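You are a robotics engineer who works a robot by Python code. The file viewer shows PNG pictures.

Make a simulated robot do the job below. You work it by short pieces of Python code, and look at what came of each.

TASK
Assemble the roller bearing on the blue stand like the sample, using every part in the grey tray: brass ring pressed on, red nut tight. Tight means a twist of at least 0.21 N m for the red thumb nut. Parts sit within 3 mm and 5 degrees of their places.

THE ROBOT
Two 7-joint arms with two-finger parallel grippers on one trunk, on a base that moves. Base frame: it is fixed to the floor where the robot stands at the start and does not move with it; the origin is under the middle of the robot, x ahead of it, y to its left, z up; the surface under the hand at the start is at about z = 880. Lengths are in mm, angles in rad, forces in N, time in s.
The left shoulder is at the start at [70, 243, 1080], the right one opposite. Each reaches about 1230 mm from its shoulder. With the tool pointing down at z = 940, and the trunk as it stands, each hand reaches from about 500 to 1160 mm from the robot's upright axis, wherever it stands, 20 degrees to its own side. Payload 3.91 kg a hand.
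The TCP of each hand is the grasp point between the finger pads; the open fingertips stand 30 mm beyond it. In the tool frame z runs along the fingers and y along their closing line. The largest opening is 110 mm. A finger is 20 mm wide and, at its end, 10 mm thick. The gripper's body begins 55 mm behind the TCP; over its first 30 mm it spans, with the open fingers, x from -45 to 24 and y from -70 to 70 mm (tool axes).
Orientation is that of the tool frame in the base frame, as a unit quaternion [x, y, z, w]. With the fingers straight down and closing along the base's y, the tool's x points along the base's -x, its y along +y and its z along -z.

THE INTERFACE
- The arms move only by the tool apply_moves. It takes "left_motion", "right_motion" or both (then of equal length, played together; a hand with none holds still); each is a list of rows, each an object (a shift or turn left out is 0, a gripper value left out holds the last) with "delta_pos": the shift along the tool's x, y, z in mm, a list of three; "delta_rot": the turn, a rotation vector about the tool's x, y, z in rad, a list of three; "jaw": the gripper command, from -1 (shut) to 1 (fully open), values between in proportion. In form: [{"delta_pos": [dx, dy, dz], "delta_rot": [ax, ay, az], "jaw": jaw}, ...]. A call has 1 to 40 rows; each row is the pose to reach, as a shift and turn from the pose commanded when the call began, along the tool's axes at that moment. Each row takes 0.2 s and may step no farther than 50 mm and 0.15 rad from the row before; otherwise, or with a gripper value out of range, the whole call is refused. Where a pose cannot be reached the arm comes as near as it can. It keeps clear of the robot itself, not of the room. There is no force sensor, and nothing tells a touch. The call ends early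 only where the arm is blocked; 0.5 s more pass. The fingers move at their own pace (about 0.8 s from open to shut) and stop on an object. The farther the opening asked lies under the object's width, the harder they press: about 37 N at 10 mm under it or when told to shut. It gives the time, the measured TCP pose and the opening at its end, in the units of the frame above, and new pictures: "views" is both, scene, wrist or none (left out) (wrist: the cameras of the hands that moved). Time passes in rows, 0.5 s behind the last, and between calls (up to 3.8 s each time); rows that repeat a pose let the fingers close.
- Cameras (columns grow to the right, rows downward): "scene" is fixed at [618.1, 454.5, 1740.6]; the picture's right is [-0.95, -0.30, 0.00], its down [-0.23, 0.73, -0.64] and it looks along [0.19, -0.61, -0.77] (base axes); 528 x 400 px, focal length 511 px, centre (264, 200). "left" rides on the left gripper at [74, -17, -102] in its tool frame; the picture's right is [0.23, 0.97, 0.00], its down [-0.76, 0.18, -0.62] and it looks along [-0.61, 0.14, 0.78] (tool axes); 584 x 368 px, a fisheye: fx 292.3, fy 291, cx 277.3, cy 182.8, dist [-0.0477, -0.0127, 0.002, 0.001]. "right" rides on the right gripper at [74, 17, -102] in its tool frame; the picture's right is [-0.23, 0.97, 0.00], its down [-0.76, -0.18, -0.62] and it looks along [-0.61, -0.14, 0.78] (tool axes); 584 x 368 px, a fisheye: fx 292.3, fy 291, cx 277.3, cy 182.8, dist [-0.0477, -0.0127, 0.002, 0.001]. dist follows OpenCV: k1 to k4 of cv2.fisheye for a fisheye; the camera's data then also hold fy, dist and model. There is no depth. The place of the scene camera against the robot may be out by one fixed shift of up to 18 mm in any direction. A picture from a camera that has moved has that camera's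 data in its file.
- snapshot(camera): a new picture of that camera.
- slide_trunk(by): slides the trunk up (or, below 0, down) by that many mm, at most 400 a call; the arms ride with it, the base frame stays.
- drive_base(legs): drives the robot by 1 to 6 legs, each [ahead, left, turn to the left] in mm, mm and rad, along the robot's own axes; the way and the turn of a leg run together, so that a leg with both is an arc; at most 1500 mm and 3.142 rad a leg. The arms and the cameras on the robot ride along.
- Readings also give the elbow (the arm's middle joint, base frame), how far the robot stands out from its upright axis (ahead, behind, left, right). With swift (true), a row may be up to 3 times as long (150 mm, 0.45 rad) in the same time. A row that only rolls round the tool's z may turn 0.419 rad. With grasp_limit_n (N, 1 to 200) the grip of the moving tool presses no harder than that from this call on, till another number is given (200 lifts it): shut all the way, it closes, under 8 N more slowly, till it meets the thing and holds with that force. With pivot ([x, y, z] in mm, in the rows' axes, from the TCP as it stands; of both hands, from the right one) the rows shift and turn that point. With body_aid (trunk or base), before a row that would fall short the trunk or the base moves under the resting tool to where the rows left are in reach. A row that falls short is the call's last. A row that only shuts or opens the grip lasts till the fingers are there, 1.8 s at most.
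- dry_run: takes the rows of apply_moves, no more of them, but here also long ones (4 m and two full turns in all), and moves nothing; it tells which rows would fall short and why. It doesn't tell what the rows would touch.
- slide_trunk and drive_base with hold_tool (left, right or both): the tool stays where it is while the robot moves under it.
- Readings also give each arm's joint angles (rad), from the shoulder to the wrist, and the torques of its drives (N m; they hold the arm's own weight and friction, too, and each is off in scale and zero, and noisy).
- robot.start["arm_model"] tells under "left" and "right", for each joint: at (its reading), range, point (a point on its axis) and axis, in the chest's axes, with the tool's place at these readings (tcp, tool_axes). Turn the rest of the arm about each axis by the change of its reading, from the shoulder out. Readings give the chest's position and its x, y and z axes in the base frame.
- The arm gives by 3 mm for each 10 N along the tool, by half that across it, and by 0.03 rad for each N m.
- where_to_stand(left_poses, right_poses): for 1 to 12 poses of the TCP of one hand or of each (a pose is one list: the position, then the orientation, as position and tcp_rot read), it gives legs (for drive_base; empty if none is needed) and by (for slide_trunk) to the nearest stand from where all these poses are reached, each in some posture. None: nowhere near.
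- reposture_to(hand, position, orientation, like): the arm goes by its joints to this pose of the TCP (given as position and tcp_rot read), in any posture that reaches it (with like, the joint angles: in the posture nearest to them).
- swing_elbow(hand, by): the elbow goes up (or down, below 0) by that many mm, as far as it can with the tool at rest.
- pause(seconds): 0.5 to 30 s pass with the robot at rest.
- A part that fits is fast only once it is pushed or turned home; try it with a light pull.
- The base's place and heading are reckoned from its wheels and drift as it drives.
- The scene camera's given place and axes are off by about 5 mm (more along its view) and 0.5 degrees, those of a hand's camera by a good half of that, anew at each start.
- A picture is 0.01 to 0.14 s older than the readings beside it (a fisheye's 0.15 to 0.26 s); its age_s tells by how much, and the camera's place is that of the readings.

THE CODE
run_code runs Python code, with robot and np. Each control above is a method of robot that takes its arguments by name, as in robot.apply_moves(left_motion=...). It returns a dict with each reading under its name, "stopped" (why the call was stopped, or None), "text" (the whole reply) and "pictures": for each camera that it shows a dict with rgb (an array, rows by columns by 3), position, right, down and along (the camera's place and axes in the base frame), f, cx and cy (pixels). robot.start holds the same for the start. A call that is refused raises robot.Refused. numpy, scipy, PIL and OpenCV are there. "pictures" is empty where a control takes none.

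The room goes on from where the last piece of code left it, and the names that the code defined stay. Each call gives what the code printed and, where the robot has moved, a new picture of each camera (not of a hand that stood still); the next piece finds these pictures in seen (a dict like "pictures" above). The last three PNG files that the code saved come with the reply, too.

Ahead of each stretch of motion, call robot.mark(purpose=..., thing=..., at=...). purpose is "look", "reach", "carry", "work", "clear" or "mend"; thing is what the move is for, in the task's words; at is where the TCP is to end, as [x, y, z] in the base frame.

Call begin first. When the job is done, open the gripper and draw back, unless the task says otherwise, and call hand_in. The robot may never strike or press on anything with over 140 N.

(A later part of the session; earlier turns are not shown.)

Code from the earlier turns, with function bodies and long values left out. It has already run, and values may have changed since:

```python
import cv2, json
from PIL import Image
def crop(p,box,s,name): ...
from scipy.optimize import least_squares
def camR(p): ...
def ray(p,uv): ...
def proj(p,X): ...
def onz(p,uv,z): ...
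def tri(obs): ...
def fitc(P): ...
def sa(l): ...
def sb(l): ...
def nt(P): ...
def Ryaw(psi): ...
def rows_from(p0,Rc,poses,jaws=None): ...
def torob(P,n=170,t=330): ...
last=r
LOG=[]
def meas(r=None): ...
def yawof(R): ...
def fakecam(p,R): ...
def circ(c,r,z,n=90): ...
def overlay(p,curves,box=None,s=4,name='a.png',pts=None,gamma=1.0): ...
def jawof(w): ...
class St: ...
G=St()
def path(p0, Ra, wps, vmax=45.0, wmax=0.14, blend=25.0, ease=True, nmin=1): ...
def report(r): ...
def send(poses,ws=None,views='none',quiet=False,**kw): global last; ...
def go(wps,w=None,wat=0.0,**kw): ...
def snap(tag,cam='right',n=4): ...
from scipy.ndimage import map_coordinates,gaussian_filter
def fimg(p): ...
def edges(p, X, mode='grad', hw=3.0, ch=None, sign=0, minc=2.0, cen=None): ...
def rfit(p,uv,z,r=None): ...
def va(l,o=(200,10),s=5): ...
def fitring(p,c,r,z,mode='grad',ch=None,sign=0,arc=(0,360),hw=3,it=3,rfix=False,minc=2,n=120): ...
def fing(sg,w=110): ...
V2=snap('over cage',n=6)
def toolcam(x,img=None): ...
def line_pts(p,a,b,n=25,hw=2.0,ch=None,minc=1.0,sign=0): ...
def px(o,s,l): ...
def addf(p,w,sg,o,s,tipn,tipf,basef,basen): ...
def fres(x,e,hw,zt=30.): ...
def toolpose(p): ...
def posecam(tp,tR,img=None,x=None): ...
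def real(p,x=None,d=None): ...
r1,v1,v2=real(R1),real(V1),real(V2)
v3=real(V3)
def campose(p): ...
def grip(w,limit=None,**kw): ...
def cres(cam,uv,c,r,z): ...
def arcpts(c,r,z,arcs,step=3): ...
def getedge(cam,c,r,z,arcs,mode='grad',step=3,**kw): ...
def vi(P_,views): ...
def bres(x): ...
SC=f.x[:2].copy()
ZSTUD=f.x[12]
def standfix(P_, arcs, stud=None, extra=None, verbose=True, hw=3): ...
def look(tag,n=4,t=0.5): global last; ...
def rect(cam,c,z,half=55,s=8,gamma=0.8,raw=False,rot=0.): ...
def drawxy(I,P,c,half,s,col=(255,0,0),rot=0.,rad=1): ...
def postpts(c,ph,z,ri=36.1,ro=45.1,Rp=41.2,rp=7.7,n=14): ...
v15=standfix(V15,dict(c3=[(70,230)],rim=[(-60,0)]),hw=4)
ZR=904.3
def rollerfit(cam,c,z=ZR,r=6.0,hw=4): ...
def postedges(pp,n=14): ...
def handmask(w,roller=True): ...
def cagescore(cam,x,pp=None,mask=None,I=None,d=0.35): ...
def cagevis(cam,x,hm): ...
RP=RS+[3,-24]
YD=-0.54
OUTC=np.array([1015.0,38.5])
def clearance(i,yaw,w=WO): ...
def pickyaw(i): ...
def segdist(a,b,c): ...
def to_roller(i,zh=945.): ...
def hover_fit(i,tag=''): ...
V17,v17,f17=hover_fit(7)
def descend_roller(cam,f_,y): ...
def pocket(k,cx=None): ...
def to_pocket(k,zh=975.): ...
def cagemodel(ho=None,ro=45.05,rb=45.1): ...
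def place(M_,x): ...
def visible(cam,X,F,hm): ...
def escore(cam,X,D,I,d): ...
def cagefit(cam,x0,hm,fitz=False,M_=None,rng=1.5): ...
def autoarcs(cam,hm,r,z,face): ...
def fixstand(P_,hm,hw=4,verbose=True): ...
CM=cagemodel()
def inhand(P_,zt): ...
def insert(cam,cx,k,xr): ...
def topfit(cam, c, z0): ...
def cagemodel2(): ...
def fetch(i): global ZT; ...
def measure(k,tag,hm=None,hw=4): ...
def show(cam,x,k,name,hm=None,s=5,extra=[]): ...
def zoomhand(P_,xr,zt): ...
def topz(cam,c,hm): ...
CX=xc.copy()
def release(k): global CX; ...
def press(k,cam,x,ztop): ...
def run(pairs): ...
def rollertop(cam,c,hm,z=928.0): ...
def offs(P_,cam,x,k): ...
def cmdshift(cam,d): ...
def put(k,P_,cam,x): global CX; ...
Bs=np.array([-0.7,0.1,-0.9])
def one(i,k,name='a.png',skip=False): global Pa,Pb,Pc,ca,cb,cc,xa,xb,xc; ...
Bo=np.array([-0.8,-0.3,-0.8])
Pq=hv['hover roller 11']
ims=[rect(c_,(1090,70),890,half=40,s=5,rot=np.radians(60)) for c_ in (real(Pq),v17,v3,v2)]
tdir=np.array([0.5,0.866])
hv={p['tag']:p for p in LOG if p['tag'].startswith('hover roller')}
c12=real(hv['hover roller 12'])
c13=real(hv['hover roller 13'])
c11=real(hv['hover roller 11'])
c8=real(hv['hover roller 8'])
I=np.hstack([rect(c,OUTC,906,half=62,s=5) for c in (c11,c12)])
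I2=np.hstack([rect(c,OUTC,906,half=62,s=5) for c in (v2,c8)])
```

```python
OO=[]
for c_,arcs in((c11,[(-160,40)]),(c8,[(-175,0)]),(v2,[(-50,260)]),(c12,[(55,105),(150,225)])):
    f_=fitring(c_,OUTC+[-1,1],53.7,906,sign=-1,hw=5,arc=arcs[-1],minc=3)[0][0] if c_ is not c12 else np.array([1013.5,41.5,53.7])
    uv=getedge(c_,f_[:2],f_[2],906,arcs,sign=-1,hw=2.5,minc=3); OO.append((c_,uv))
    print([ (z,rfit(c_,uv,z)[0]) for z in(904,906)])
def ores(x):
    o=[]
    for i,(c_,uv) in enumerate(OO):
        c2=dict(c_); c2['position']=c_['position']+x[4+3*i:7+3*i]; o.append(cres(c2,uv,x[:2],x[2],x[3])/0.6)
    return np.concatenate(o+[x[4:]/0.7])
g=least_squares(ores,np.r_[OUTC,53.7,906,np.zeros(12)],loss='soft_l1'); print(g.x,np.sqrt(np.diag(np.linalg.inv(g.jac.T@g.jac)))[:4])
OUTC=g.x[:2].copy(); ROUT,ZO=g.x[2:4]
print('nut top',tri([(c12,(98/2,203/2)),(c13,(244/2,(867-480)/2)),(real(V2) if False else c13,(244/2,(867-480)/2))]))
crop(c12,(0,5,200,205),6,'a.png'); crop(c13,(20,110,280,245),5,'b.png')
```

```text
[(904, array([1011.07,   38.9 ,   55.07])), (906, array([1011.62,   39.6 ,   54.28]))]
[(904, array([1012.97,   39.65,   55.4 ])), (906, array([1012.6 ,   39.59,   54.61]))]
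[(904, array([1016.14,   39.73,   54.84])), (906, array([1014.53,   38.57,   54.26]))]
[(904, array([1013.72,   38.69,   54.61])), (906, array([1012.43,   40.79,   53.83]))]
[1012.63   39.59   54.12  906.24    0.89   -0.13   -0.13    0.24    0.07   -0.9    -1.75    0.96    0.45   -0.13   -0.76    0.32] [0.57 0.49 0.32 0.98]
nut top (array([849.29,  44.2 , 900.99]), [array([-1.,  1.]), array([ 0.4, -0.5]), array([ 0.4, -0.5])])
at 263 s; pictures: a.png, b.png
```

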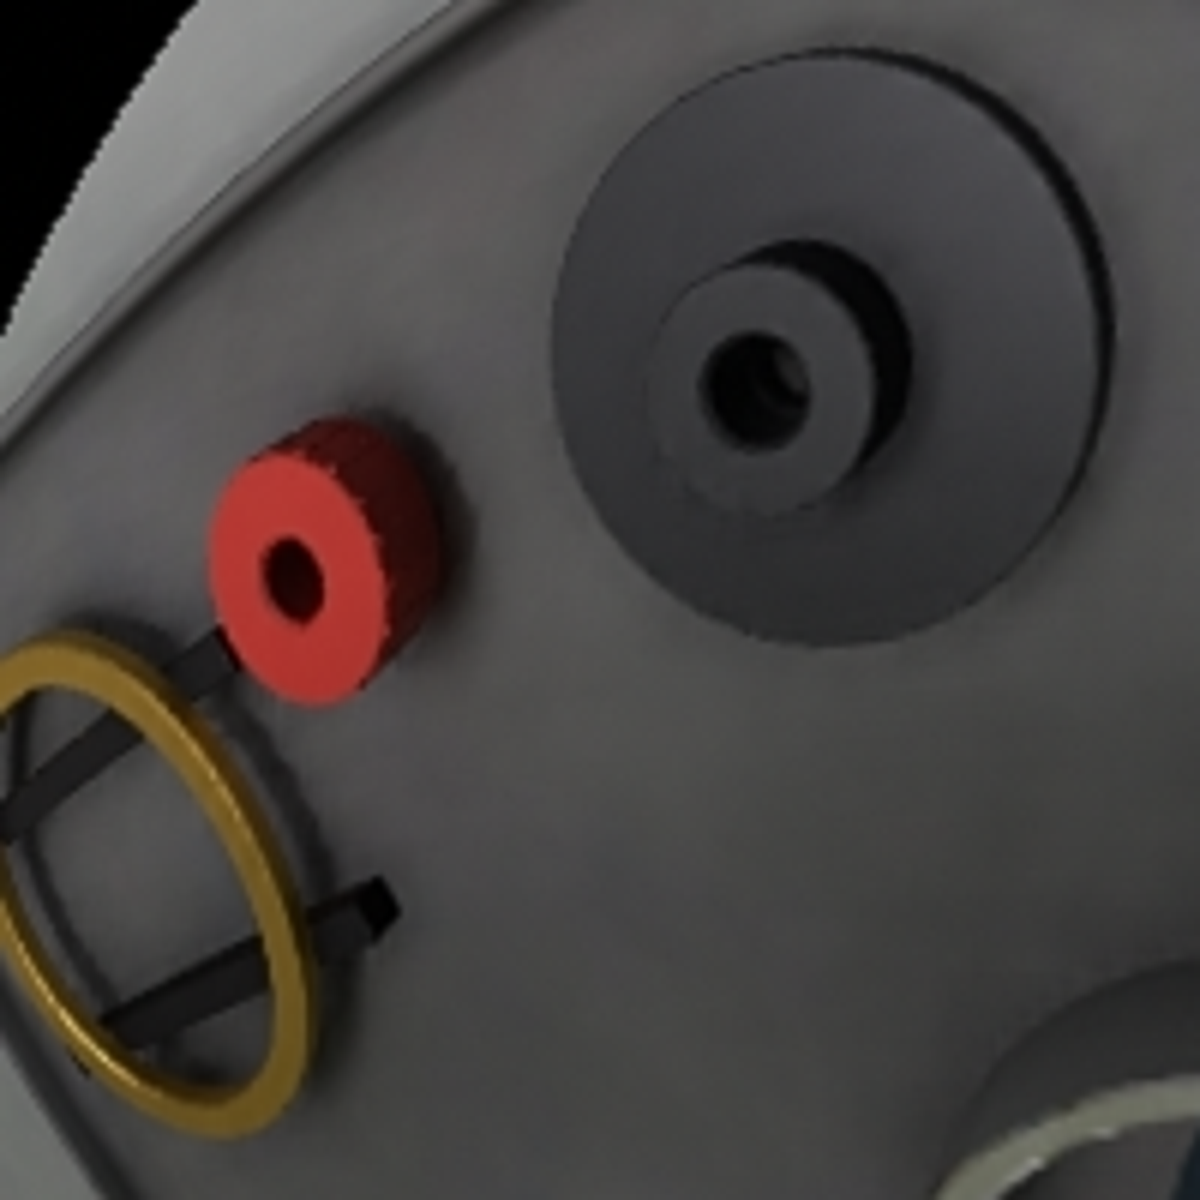

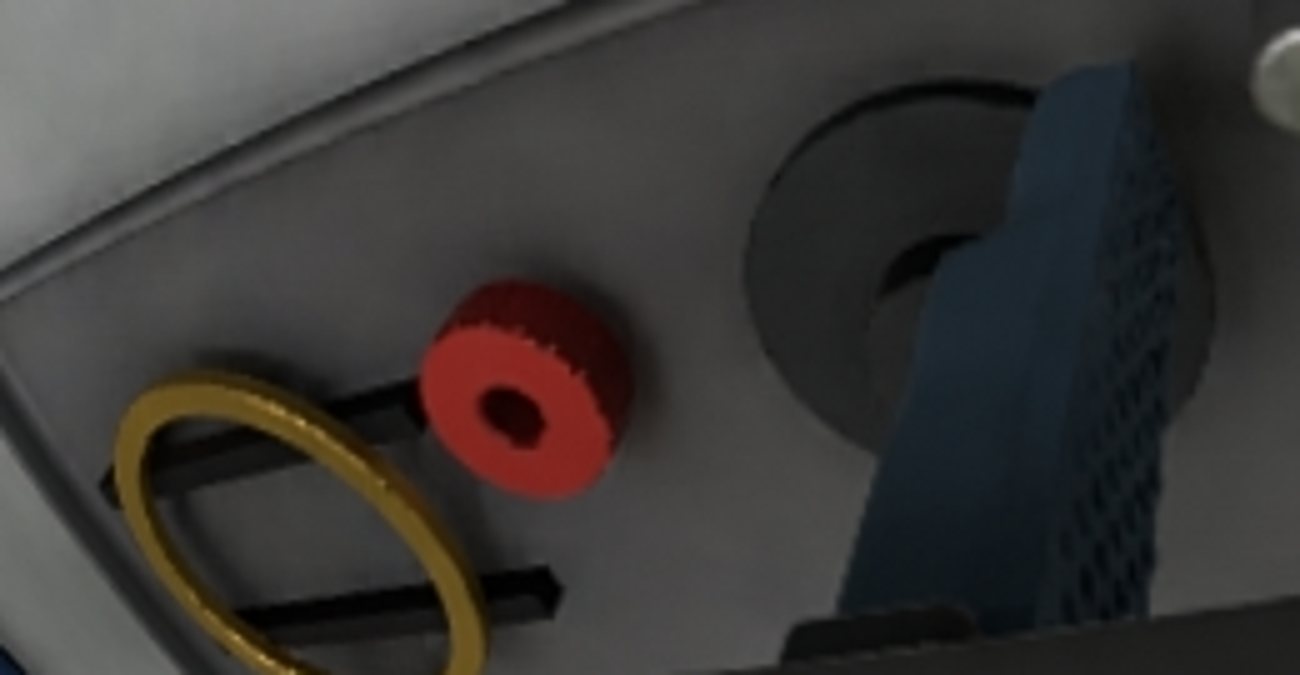

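```python
robot.mark(purpose='reach',thing='outer ring',at=[*map(float,OUTC),923.])
p=G.p.copy(); T=np.array([*OUTC,940.]); d=(T-p)[:2]; d/=np.linalg.norm(d)
go([(p+[0,0,38],YD),(np.array([*(T[:2]-d*25),975.])-Bo,YD),(np.array([*T[:2],962.])-Bo,YD),(T-Bo,YD)],w=110,wat=1.15,blend=12,quiet=True)
def outer_in(P_,cam,zt,c0,arcs=[(75,225),(-105,45)]):
    for it in range(2):
        uv=getedge(cam,c0,54.0,zt,arcs,sign=-1,hw=7 if it==0 else 2,minc=3); f_=rfit(cam,uv,zt); c0=f_[0][:2]
    return f_,uv
Po=look('hover outer',5); co=real(Po); report(last)
fo,uv=outer_in(Po,co,ZO,OUTC,[(85,215),(-95,-45),(-15,40)]); print(fo,co['tp'],'tool',co['tR'].T@(np.r_[fo[0][:2],ZO]-co['tp']))
overlay(co,[circ(fo[0],fo[0][2],ZO)],(130,0,440,235),4,'a.png',gamma=0.8,pts=uv)
```

```text
t 266.7 stopped None pos [1010.6   39.4  940.9] err [-2.83 -0.49  0.1 ] yaw -0.540 rot err mrad [ 3.   3.3 -0.4] w 109.4
   q [1.712, 0.443, -1.644, 1.667, -1.45, 1.541, -1.696] tau [57.18, -1.05, 13.93, -1.89, 0.3, 0.4, 0.21] chest z 1077.7
(array([1012.61,   39.65,   54.07]), np.float64(0.07324440766203111), 80) [1011.38   39.67  941.33] tool [-1.21  0.57 35.09]
at 267 s; pictures: scene, right, a.png
```

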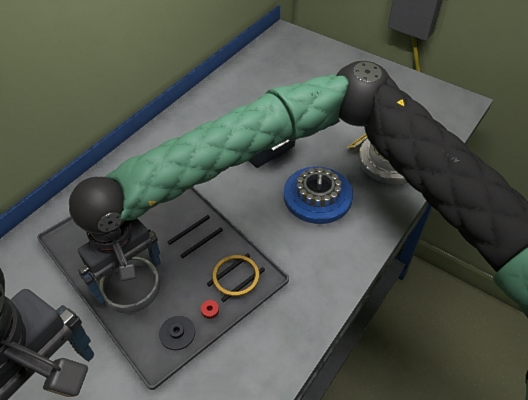

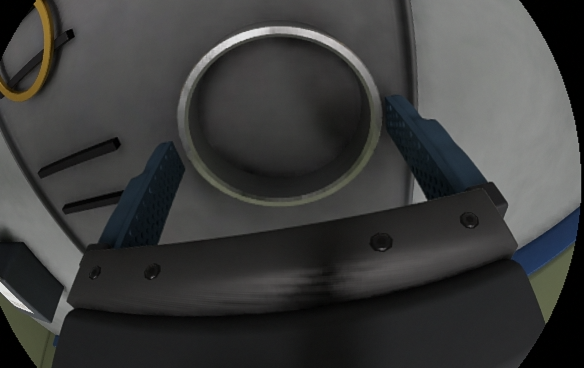

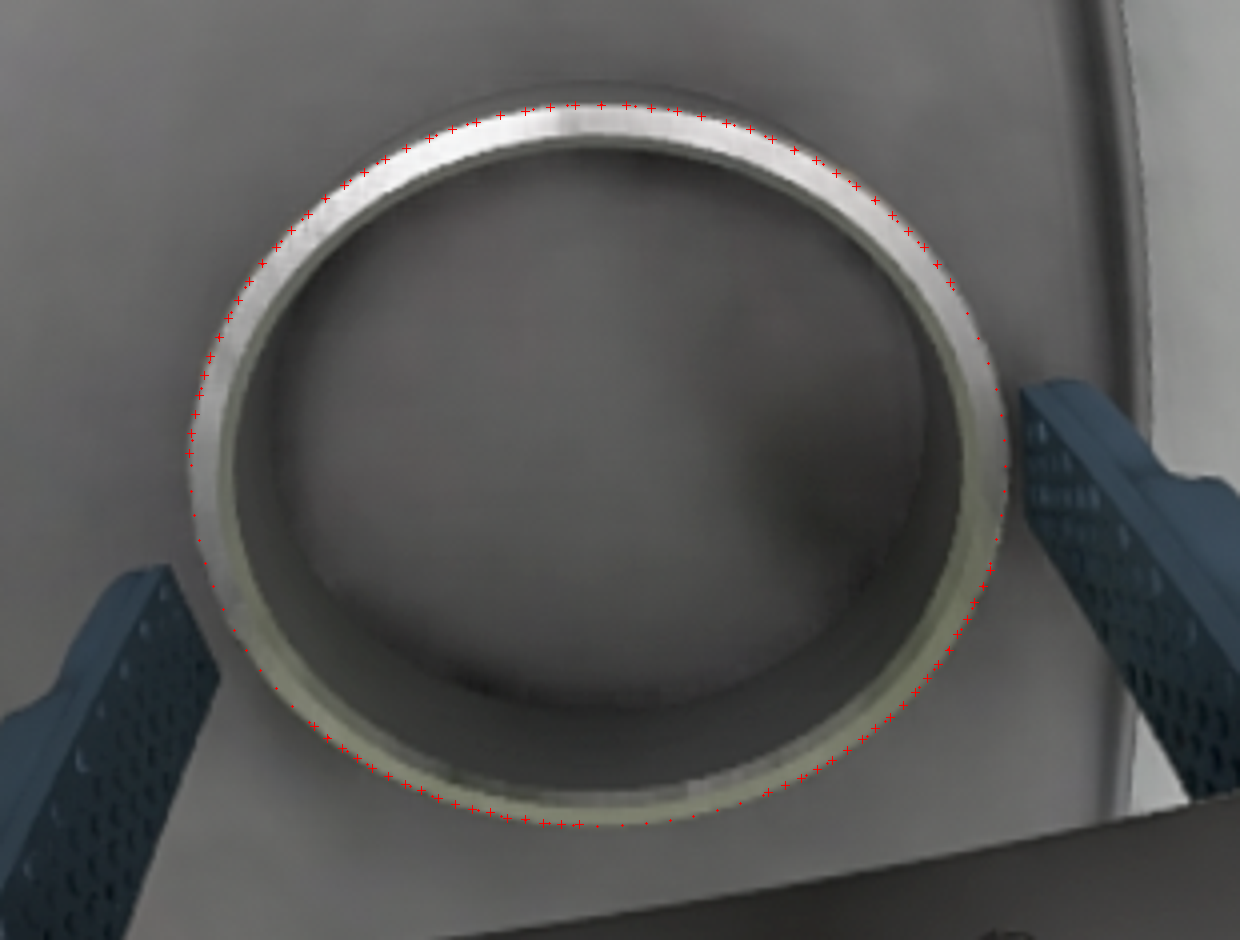

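```python
send([(G.p+[0.5,0,-2],G.R),(G.p+[0.6,0,-3.6],G.R)],quiet=True)
Po=look('hover outer2',5); co=real(Po); report(last)
fo,uv=outer_in(Po,co,ZO,OUTC,[(85,215),(-95,-45),(-15,40)]); print(fo,co['tp'],'tool',co['tR'].T@(np.r_[fo[0][:2],ZO]-co['tp']))
Image.fromarray(np.hstack([overlay(co,[],(160,130,210,185),10,None,gamma=0.7),overlay(co,[],(360,85,410,140),10,None,gamma=0.7)])).save('a.png')
```

```text
t 268.0 stopped None pos [1012.7   39.5  936.5] err [-1.33 -0.39 -0.7 ] yaw -0.540 rot err mrad [ 3.   3.3 -0.4] w 109.4
   q [1.709, 0.442, -1.646, 1.665, -1.454, 1.536, -1.696] tau [55.43, -1.52, 13.93, -3.02, 0.26, 0.2, 0.2] chest z 1077.7
(array([1013.67,   39.42,   54.2 ]), np.float64(0.05538255208041676), 80) [1012.95   39.94  936.91] tool [-0.99 -0.11 30.66]
at 268 s; pictures: scene, right, a.png
```

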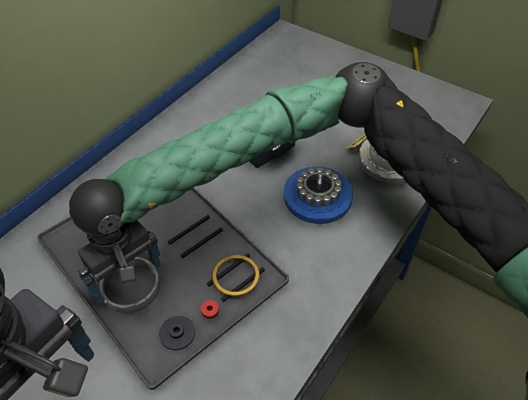

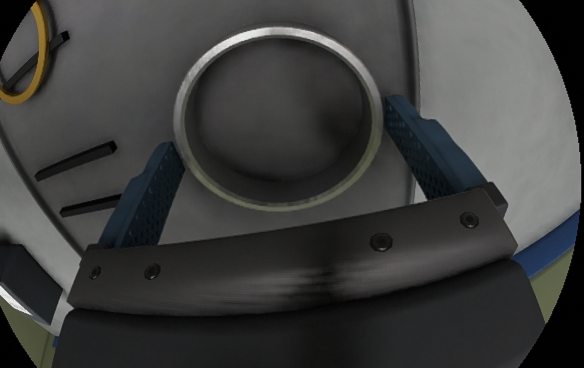

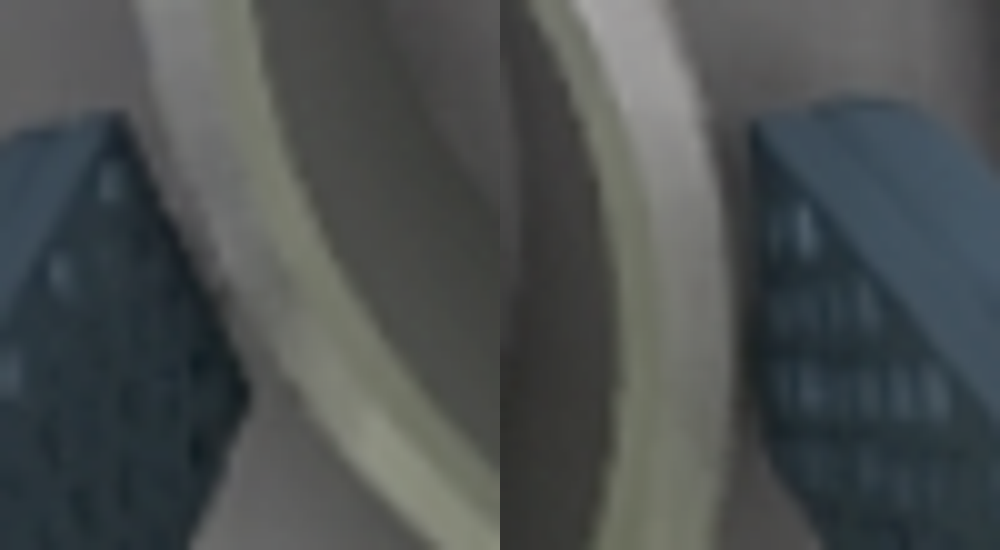

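```python
p=G.p+[0.2,-0.3,0]
send([(p+[0,0,-z],G.R) for z in(2,5,9,13.5)],quiet=True)
Po=look('at outer',4); co=real(Po); report(last)
fo,uv=outer_in(Po,co,ZO,OUTC,[(85,215),(-90,-45),(-15,30)]); print(fo,co['tp'],'tool',co['tR'].T@(np.r_[fo[0][:2],ZO]-co['tp']))
```

```text
t 269.9 stopped None pos [1012.2   38.6  922.8] err [-2.03 -0.99 -0.9 ] yaw -0.540 rot err mrad [ 3.   3.3 -0.4] w 109.4
   q [1.693, 0.442, -1.653, 1.665, -1.47, 1.524, -1.696] tau [57.21, -0.19, 14.31, -2.76, 0.45, 0.35, 0.3] chest z 1077.7
(array([1012.89,   38.41,   54.26]), np.float64(0.05765071996502513), 70) [1012.98   38.6   921.89] tool [-0.08 -0.25 15.65]
at 270 s; pictures: scene, right
```

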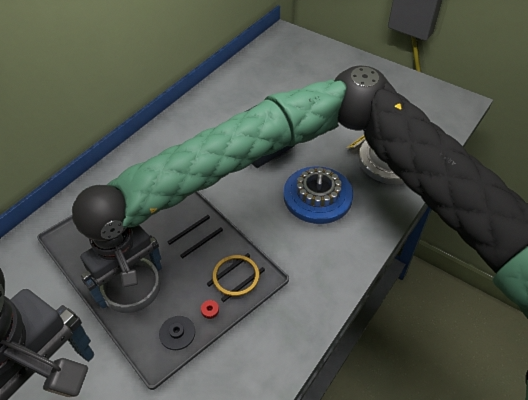

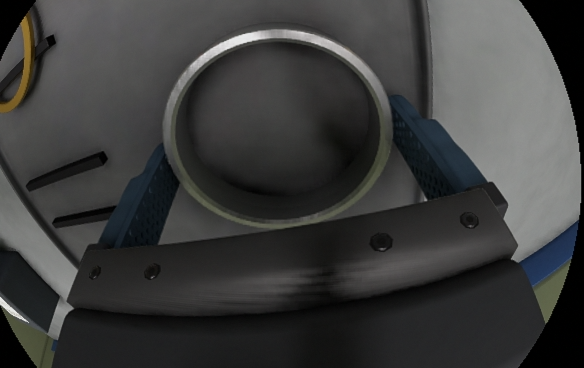

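```python
grip(0,limit=36)
robot.mark(purpose='carry',thing='outer ring',at=[*map(float,SC),943.])
p=G.p.copy(); T=np.array([*SC,971.]); d=(T-p)[:2]; d/=np.linalg.norm(d)
go([(p+[0,0,45],YD),(np.array([*(SC-d*85),1017.])-Bs,YD),(np.array([*SC,1017.])-Bs,YD),(T-Bs,YD)],blend=12,vmax=40,quiet=True)
Pq=look('outer over stand',5); report(last)
cq=standfix(Pq,dict(rim=[(-60,-20)],c3=[(120,180)]),hw=4); print(cq['tp'],real(Pq)['tp'])
overlay(cq,[circ(SC,59.25,904.8),circ(SC,4,ZSTUD),circ(SC,32,927.3)],(130,0,440,240),4,'a.png',gamma=0.8)
```

```text
t 271.4 stopped None pos [1012.1   38.9  923.1] err [-2.13 -0.69 -0.6 ] yaw -0.540 rot err mrad [ 1.1  3.9 -0.4] w 108.5
   q [1.693, 0.442, -1.653, 1.665, -1.47, 1.525, -1.696] tau [57.24, -0.72, 15.29, -2.03, 0.21, 0.36, 0.28] chest z 1077.7
t 275.7 stopped None pos [ 727.3 -285.8  969.7] err [-0.05 -0.93 -2.2 ] yaw -0.538 rot err mrad [2.5 1.4 1.5] w 108.5
   q [1.792, 1.253, -1.635, 2.149, -1.438, 1.649, -2.016] tau [34.7, -9.54, 13.52, -2.18, 0.03, 0.16, 0.2] chest z 1076.1
  standfix [ 0.11  1.02  0.75  0.15 -0.34 -0.  ] n [14, 20] med 0.08
[ 727.34 -284.99  971.5 ] [ 727.23 -286.01  970.75]
at 276 s; pictures: scene, right, a.png
```

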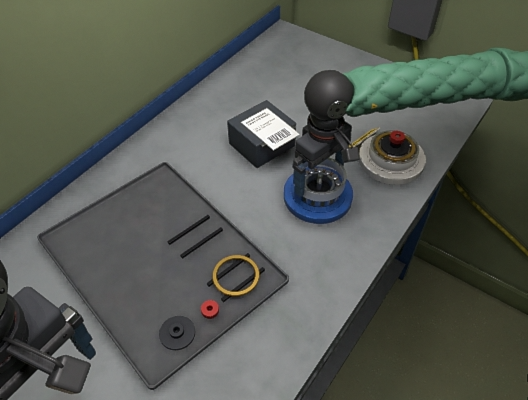

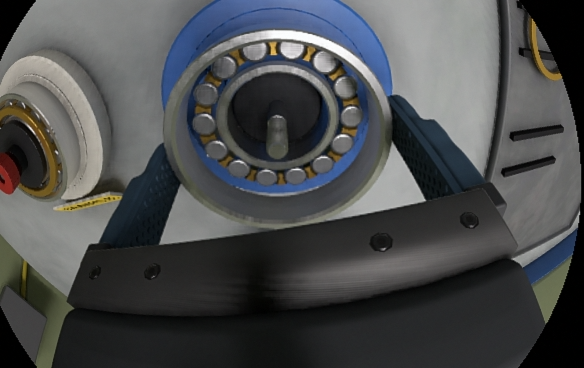

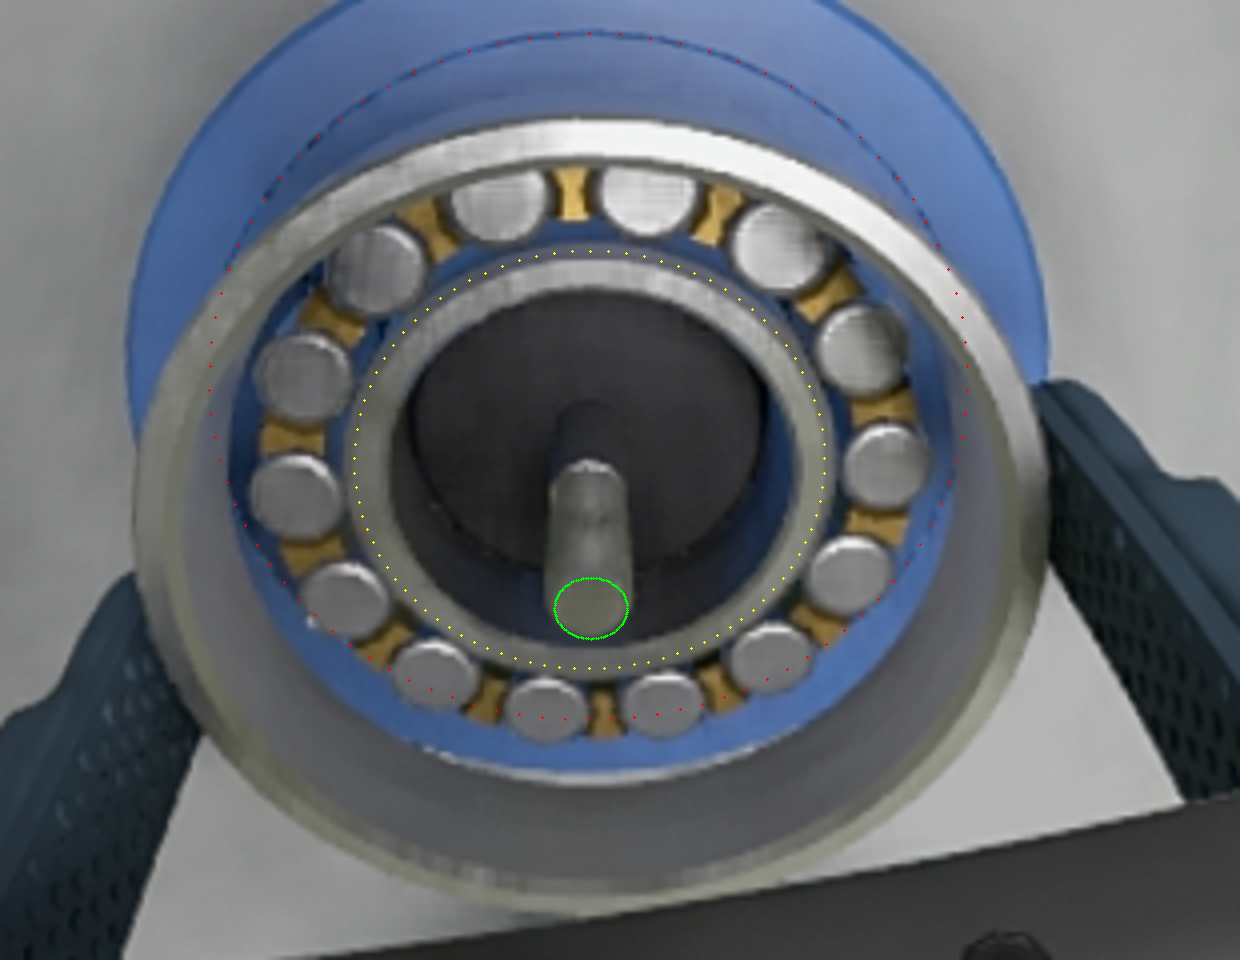

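```python
def ringmask(cam,c,zt,ri=47.5,ro=55,h=22):
    m=np.zeros((368,584),np.uint8); a=np.linspace(0,2*np.pi,49)
    for i in range(48):
        X=[[c[0]+r_*np.cos(b),c[1]+r_*np.sin(b),z] for r_ in(ri,ro) for b in a[i:i+2] for z in(zt,zt-h)]
        cv2.fillConvexPoly(m,cv2.convexHull(np.round(proj(cam,X)).astype(np.int32)),1)
    return m>0
def tiltfit(cam,uv,c0,z0,r,freer=False):
    fw=-cam['tR'][:,0]
    def res(x):
        n=np.array([0,0,1.])+x[3]*fw+x[4]*cam['tR'][:,1]; n/=np.linalg.norm(n); d=ray(cam,uv); c=x[:3]
        t=((c-cam['position'])@n)/(d@n); Q=cam['position']+d*t[:,None]
        return np.r_[(np.linalg.norm(Q-c,axis=1)-r)/0.15,x[4]/0.005]
    g=least_squares(res,np.r_[c0[:2],z0,0,0],loss='soft_l1',x_scale=[1,1,1,.01,.01]); return g.x,np.median(abs(g.fun))*0.15
zt=cq['tp'][2]-15.8
fo,uv=outer_in(Pq,cq,zt,SC,[(85,215),(-90,-45),(-15,30)]); print(fo,zt)
print('held',tiltfit(cq,uv,SC,zt,54.2)[0]*[1,1,1,1e3,1e3])
fo0,uv0=outer_in(Po,co,ZO,OUTC,[(85,215),(-90,-45),(-15,30)]); t0=tiltfit(co,uv0,OUTC,ZO,54.2)[0]; print('tray',t0*[1,1,1,1e3,1e3],co['tR'].T@(t0[:3]-co['tp']))
HR=handmask(108,False)|ringmask(cq,SC,zt)
x,s_,n_=cagefit(cq,CX,HR,True,M_=cagemodel2()); print(x[:2]-SC,np.degrees(x[2]),x[3],s_,n_)
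x,s_,n_=cagefit(cq,CX,HR,M_=cagemodel2()); print(x[:2]-SC,np.degrees(x[2]),s_,n_); CX=x
print([topz(cq,pocket(k,x),handmask(108,False))[0] for k in range(14)])
```

```text
(array([ 727.6 , -285.23,   54.23]), np.float64(0.044131767987035886), 48) 955.7009091490952
held [ 727.54 -285.22  955.92   -5.07   -9.85]
tray [1012.85   38.52  906.65    6.38    0.53] [ 0.02 -0.17 15.24]
[ 0.23 -0.14] 62.12822860620897 0.3637819741974024 6.445670127868652 391
[ 0.36 -0.25] 62.12787792035696 6.43108606338501 391
[np.float64(925.5), np.float64(925.0), np.float64(939.5), np.float64(939.0), np.float64(925.0), np.float64(925.0), np.float64(928.0), np.float64(928.5), np.float64(928.5), np.float64(928.5), np.float64(928.5), np.float64(926.0), np.float64(925.5), np.float64(925.5)]
at 276 s; pictures: none, as the robot has not moved
```

```python
p=G.p+[-0.5,0.2,0]
send([(p+[0,0,-z],G.R) for z in(1.5,4,6.5,9,11.5)],quiet=True)
Pr=look('outer started',4); report(last)
cr=standfix(Pr,dict(c3=[(110,190)]),hw=4); print(cr['tp'],real(Pr)['tp'])
zt=cr['tp'][2]-15.8; fo,uv=outer_in(Pr,cr,zt,SC,[(85,215),(-90,-45),(-15,30)]); t1=tiltfit(cr,uv,SC,zt,54.2)[0]; print(t1*[1,1,1,1e3,1e3],cr['tR'].T@(t1[:3]-cr['tp']))
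overlay(cr,[],(130,0,440,240),4,'a.png',gamma=0.8)
```

```text
t 277.8 stopped None pos [ 725.5 -286.   959.5] err [-1.35 -1.33 -0.9 ] yaw -0.538 rot err mrad [2.5 1.4 1.5] w 108.5
   q [1.775, 1.257, -1.641, 2.155, -1.454, 1.635, -2.014] tau [33.96, -9.51, 13.01, -2.16, 0.31, 0.32, 0.33] chest z 1076.1
  standfix [ 0.83  1.35  0.06  0.23 -0.17  0.  ] n [26] med 0.09
[ 726.44 -284.78  959.71] [ 725.61 -286.12  959.65]
[ 727.   -285.85  945.      0.08    0.05] [-1.06 -0.66 14.7 ]
at 278 s; pictures: scene, right, a.png
```

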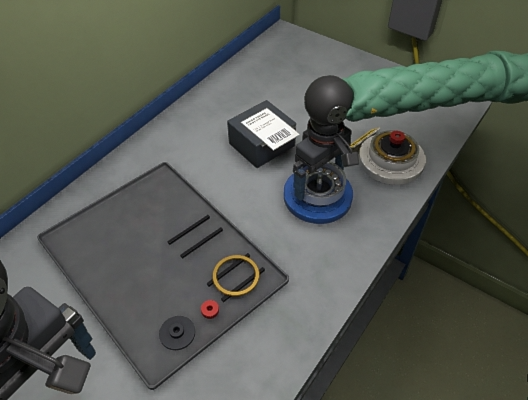

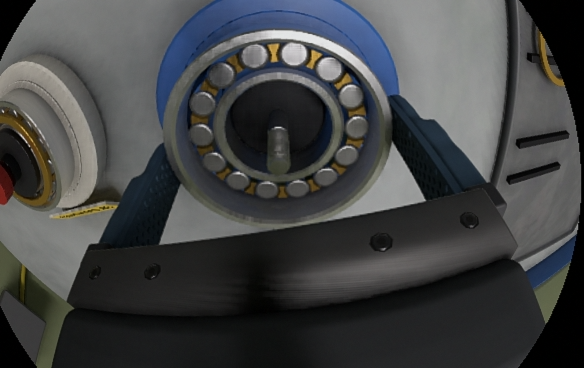

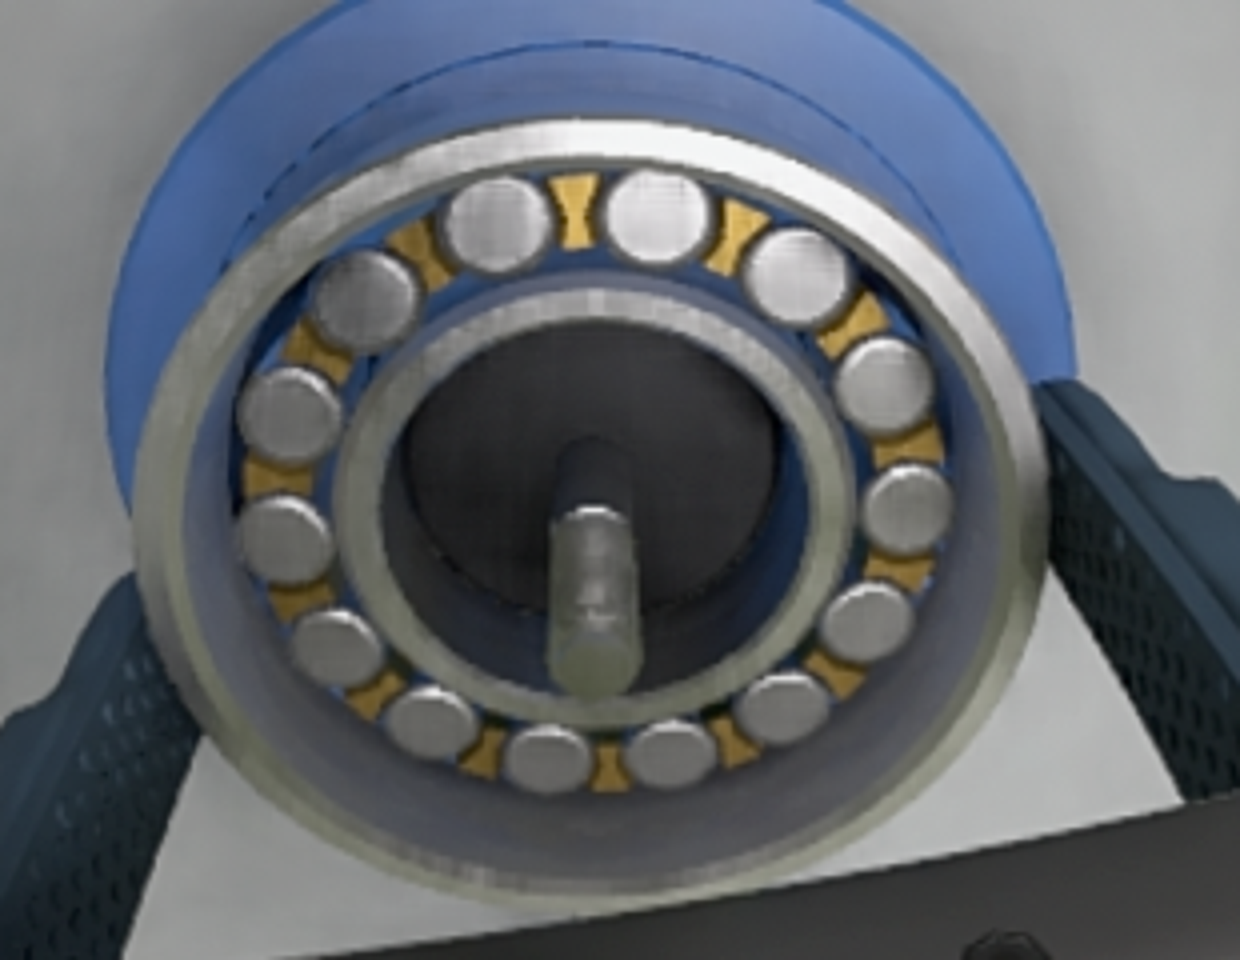

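```python
p=G.p.copy()
send([(p+[0,0,-z],G.R) for z in(3,7,11,14.5,17,18)],quiet=True)
Pr=look('outer down',4); report(last)
cr=standfix(Pr,dict(c3=[(110,190)]),hw=4); print(cr['tp'],real(Pr)['tp'])
overlay(cr,[circ(SC,54.2,927.3)],(130,0,440,240),4,'a.png',gamma=0.8)
```

```text
t 279.7 stopped None pos [ 726.1 -284.9  942.4] err [-0.75 -0.23  0.  ] yaw -0.538 rot err mrad [0.5 1.9 1.5] w 108.5
   q [1.751, 1.257, -1.648, 2.157, -1.477, 1.616, -2.014] tau [31.94, -7.48, 12.95, -2.96, 0.48, -0.02, 0.11] chest z 1076.1
  standfix [ 0.48  0.87  0.08  0.14 -0.06  0.  ] n [27] med 0.06
[ 726.86 -284.43  942.65] [ 726.38 -285.3   942.57]
at 280 s; pictures: scene, right, a.png
```

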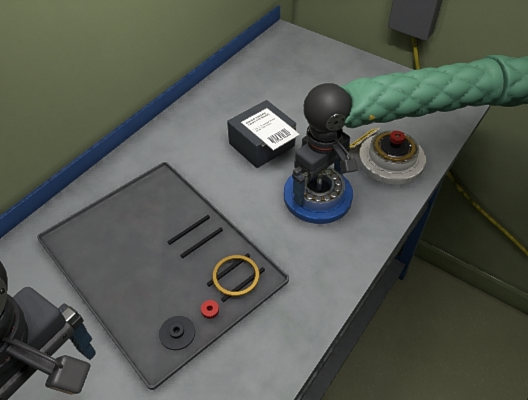

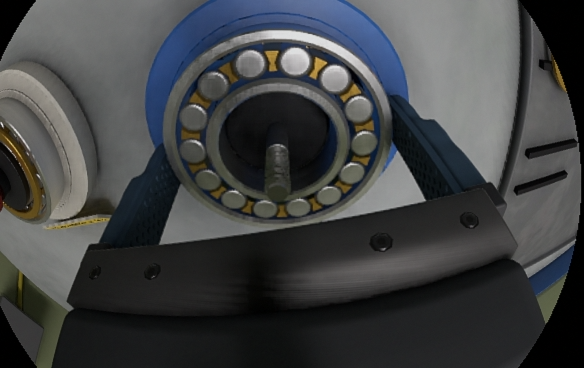

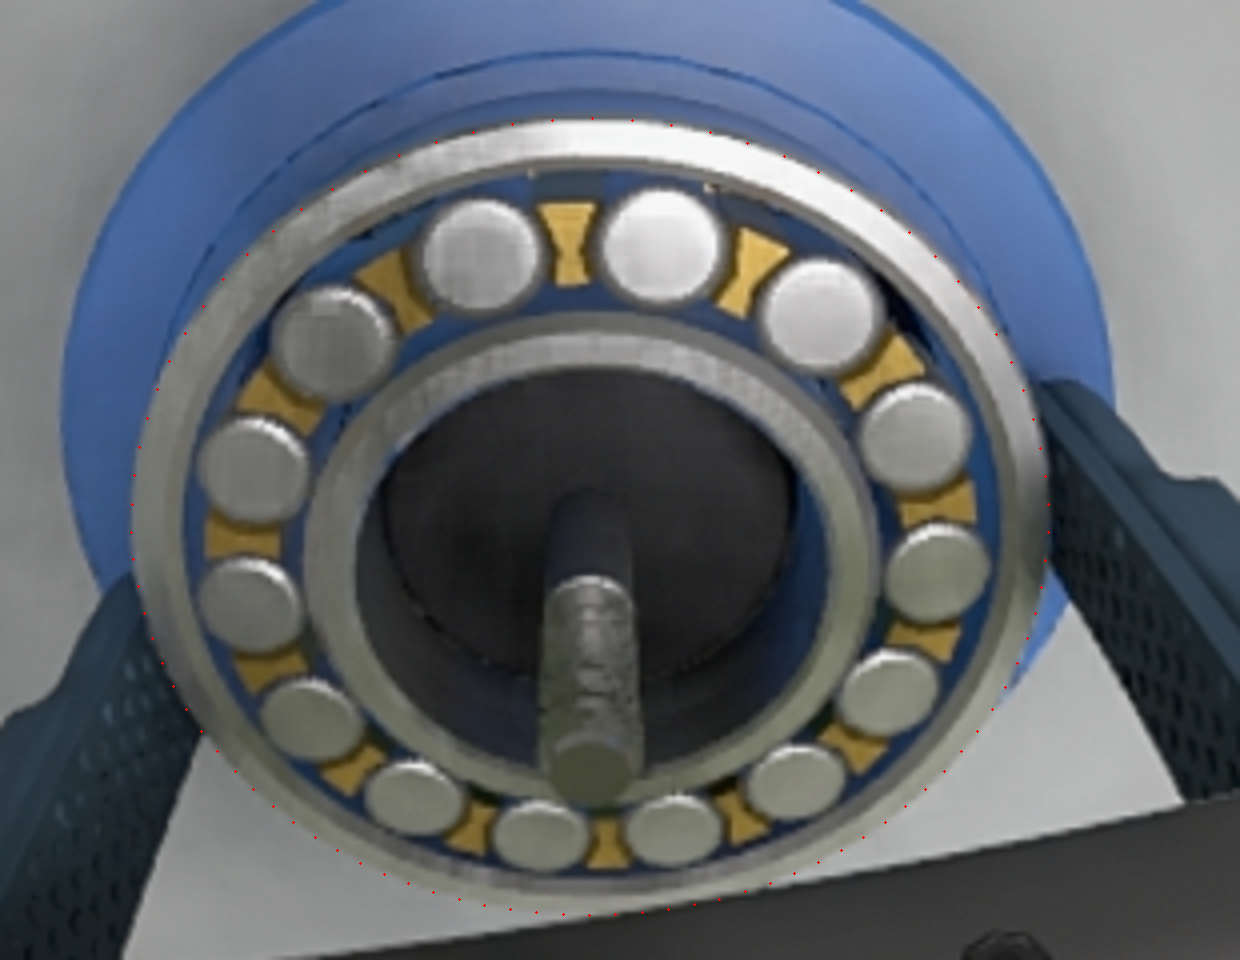

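```python
gold=[1,0,-1]
f13=fitring(c13,(826,-38),45,895,ch=gold,sign=-1,hw=6,arc=(-20,200))[0]; print(f13, fitring(v15,(826,-38),45,895,ch=gold,sign=-1,hw=6,arc=(180,330))[0])
BR=np.array([826.,-38.5])
if np.linalg.norm(f13[0][:2]-BR)<5: BR=f13[0][:2]
robot.mark(purpose='clear',thing='outer ring',at=[*map(float,SC),965.])
grip(110,quiet=True)
p=G.p.copy(); send([(p+[0,0,z],G.R) for z in(4,11,22)],quiet=True)
Ps=look('outer placed',5); report(last)
cs_=fixstand(Ps,handmask(110,False)|ringmask(real(Ps),SC,927.3)); 
fo,uv=outer_in(Ps,cs_,927.3,SC,[(85,215),(-90,-45),(-15,30)]); print('outer',tiltfit(cs_,uv,SC,927.3,54.2)[0]*[1,1,1,1e3,1e3],SC)
x,s_,n_=cagefit(cs_,CX,handmask(110,False),True,M_=[m[:420] for m in CM]); print(x[:2]-SC,np.degrees(x[2]),x[3],s_,n_); CX=x[:3]
print([float(topz(cs_,pocket(k,x),handmask(110,False))[0]) for k in range(14)])
overlay(cs_,[],(150,0,420,220),4,'a.png',gamma=0.8)
robot.mark(purpose='reach',thing='brass ring',at=[*map(float,BR),921.])
p=G.p.copy(); T=np.array([*BR,942.]); d=(T-p)[:2]; d/=np.linalg.norm(d)
go([(np.array([*p[:2],1006.]),YD),(np.array([*(p[:2]+d*85),1003.]),YD),(np.array([*(T[:2]-d*15),968.])-Bo,YD),(T-Bo,YD)],w=103,wat=1.5,blend=12,quiet=True)
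Pt=look('hover brass',5); ct=real(Pt); report(last)
overlay(ct,[circ(BR,45,895.5)],(150,0,420,220),5,'b.png',gamma=0.8)
```

```text
(array([827.84, -39.34,  44.35]), np.float64(0.1986291165681635), 100) (array([828.83, -36.99,  45.42]), np.float64(0.1807937667601358), 90)
t 282.0 stopped None pos [ 726.1 -283.9  963.3] err [-0.75  0.77 -1.1 ] yaw -0.538 rot err mrad [1.1 3.9 1.5] w 109.9
   q [1.768, 1.253, -1.623, 2.15, -1.449, 1.646, -2.014] tau [32.02, -7.97, 13.95, -2.79, 0.19, 0.05, 0.12] chest z 1076.1
  standfix [ 1.37  0.24 -0.13  0.36 -0.56  0.  ] n [34, 12] med 0.11
outer [ 726.89 -284.35  928.61   11.21   10.68] [ 726.65 -284.77]
[-0.34  0.54] 61.90249220409114 0.9580367949131061 7.243535995483398 420
[926.5, 926.0, 925.0, 925.0, 926.0, 929.0, 929.5, 929.5, 927.0, 927.0, 928.5, 927.0, 926.5, 926.5]
t 285.3 stopped None pos [827.  -37.3 940.6] err [-1.64  1.74 -2.2 ] yaw -0.538 rot err mrad [3.  3.3 1.5] w 103.1
   q [1.73, 0.768, -1.639, 2.117, -1.457, 1.543, -1.571] tau [46.23, -4.11, 12.76, -3.02, 0.34, 0.27, 0.19] chest z 1080.1
at 285 s; pictures: scene, right, a.png, b.png
```

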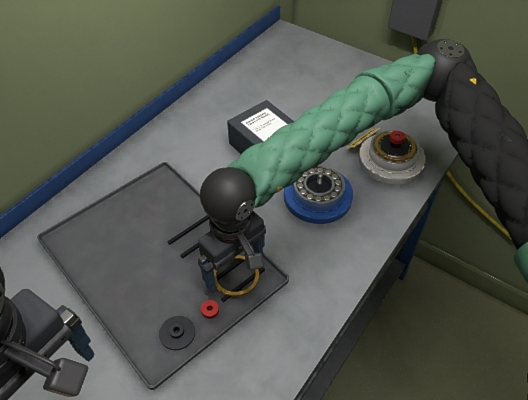

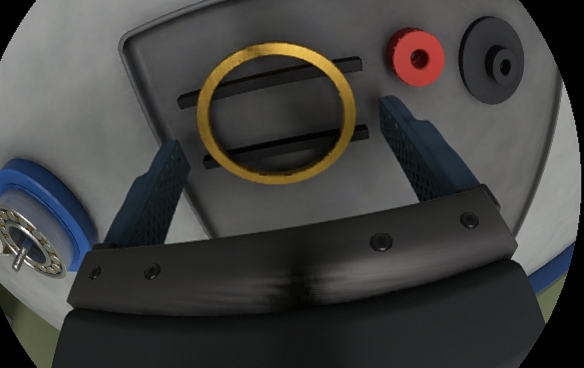

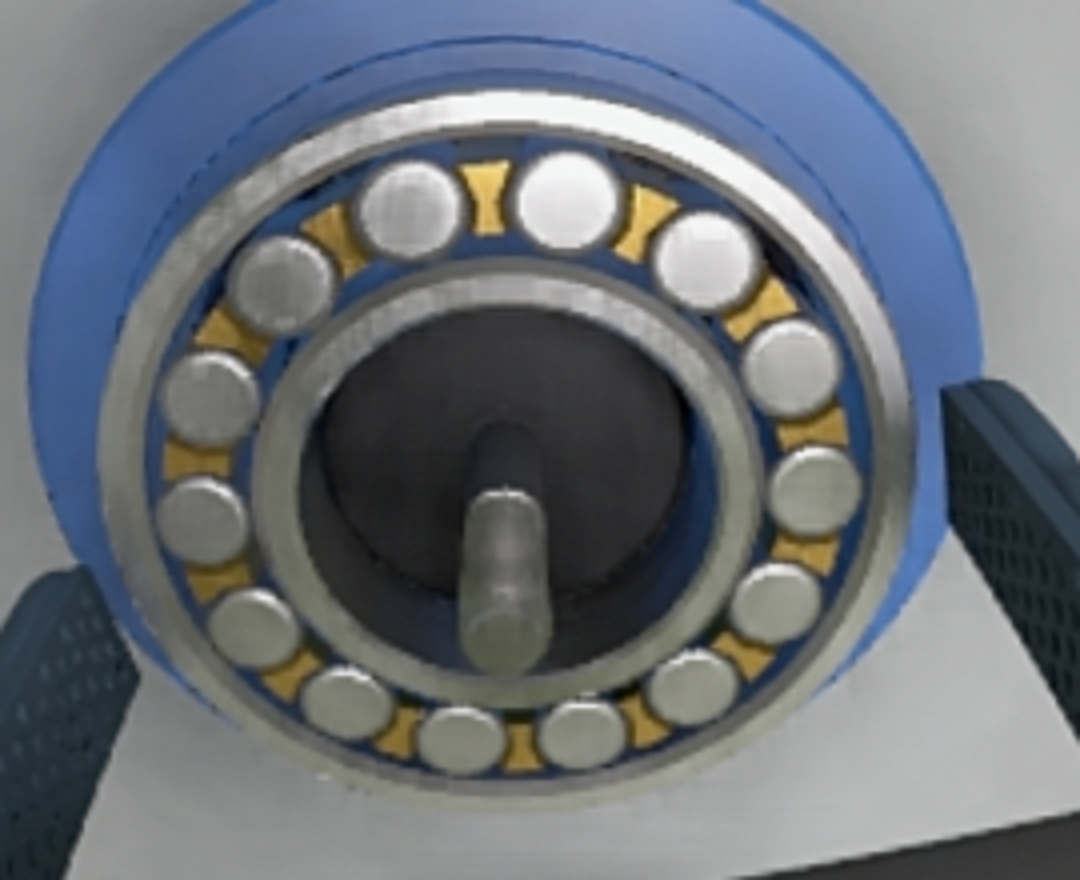

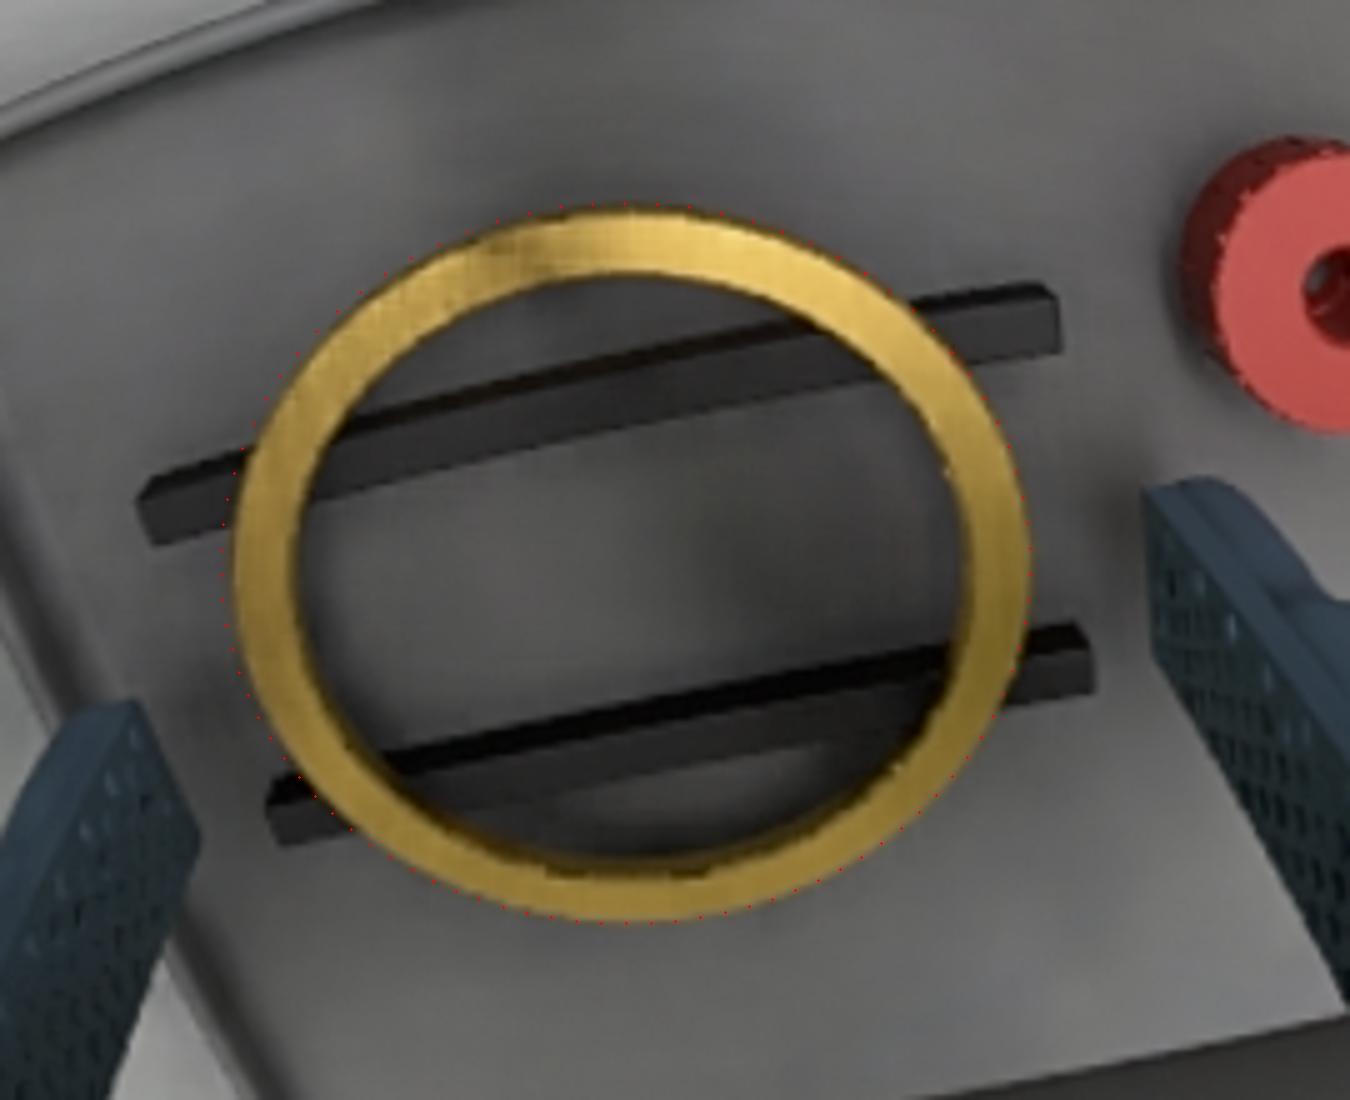

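```python
def multi(obs,x0,sd=0.7):
    # obs: list of (cam, circle index, uv); x0=[cx,cy,r0,z0,r1,z1...]
    cams=[]; 
    for c_,j,uv in obs:
        if not any(c_ is q for q in cams): cams.append(c_)
    n=len(x0)
    def res(x):
        o=[]
        for c_,j,uv in obs:
            i=vi(c_,cams); c2=dict(c_); c2['position']=c_['position']+x[n+3*i:n+3*i+3]; o.append(cres(c2,uv,x[:2],x[2+2*j],x[3+2*j])/0.6)
        return np.concatenate(o+[x[n:]/sd])
    g=least_squares(res,np.r_[x0,np.zeros(3*len(cams))],loss='soft_l1'); print('  ',g.x[:n],'shifts',g.x[n:],'med',np.median(abs(g.fun)).round(2)); return g.x[:n]
fb=fitring(ct,BR,44.5,895.5,ch=gold,sign=-1,hw=3); fi=fitring(ct,BR,37,895.5,ch=gold,sign=1,hw=3); print(fb[0],fi[0],ct['tp'])
ob=[(ct,0,fb[1]),(ct,1,fi[1])]
for c_,far,near in((c13,[(215,300)],[(40,150)]),(c12,[(-100,-50),(170,200)],[(0,110)]),(cs_,[(10,100)],[(200,290)])):
    for j,arc,rr,sg in((0,far,44.4,-1),(1,near,37,1)):
        uv=getedge(c_,fb[0][0][:2],rr,895.5,arc,ch=gold,sign=sg,hw=3); 
        if len(uv)>3: ob.append((c_,j,uv))
xb=multi(ob,[*BR,44.4,895.5,37,895.5])
lo=va([(480,832),(560,852),(630,857),(720,846),(800,815),(400,785)],(150,0),5)
g=least_squares(lambda z:cres(ct,lo,fi[0][0][:2],fi[0][0][2]-0.3,z[0]),[892]); print('inner bottom z',g.x)
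o=(0,5)
nut12=va([(207,560),(230,480),(280,455),(345,490),(385,590),(370,680),(320,707),(240,655)],o,6)
nut13=va([(420,385),(445,335),(490,325),(570,365),(615,440),(595,485),(545,499),(460,455)],(20,110),5)
nt_=fitring(ct,(850,44),16,900,ch=[1,-.5,-.5],sign=-1,hw=5,arc=(-20,150)); print(nt_[0])
xn=multi([(c12,0,nut12),(c13,0,nut13),(ct,0,nt_[1])],[850,44,16,900])
crop(ct,(380,5,535,115),8,'a.png')
```

```text
(array([828.47, -39.06,  44.35]), np.float64(0.053031158534142975), 120) (array([828.49, -39.04,  37.68]), np.float64(0.14194271939929592), 117) [828.38 -37.64 940.91]
   [828.25 -38.58  44.13 896.33  37.49 896.31] shifts [ 0.01  0.23  0.12  0.23  0.02 -0.29 -0.28 -0.08  0.39  0.02 -0.17 -0.2 ] med 0.2
inner bottom z [891.83]
(array([849.44,  44.68,  16.22]), np.float64(0.03334724912660825), 120)
   [849.19  44.49  16.16 900.71] shifts [-0.02 -0.02  0.05 -0.05  0.05 -0.16  0.07 -0.03  0.11] med 0.08
at 285 s; pictures: a.png
```

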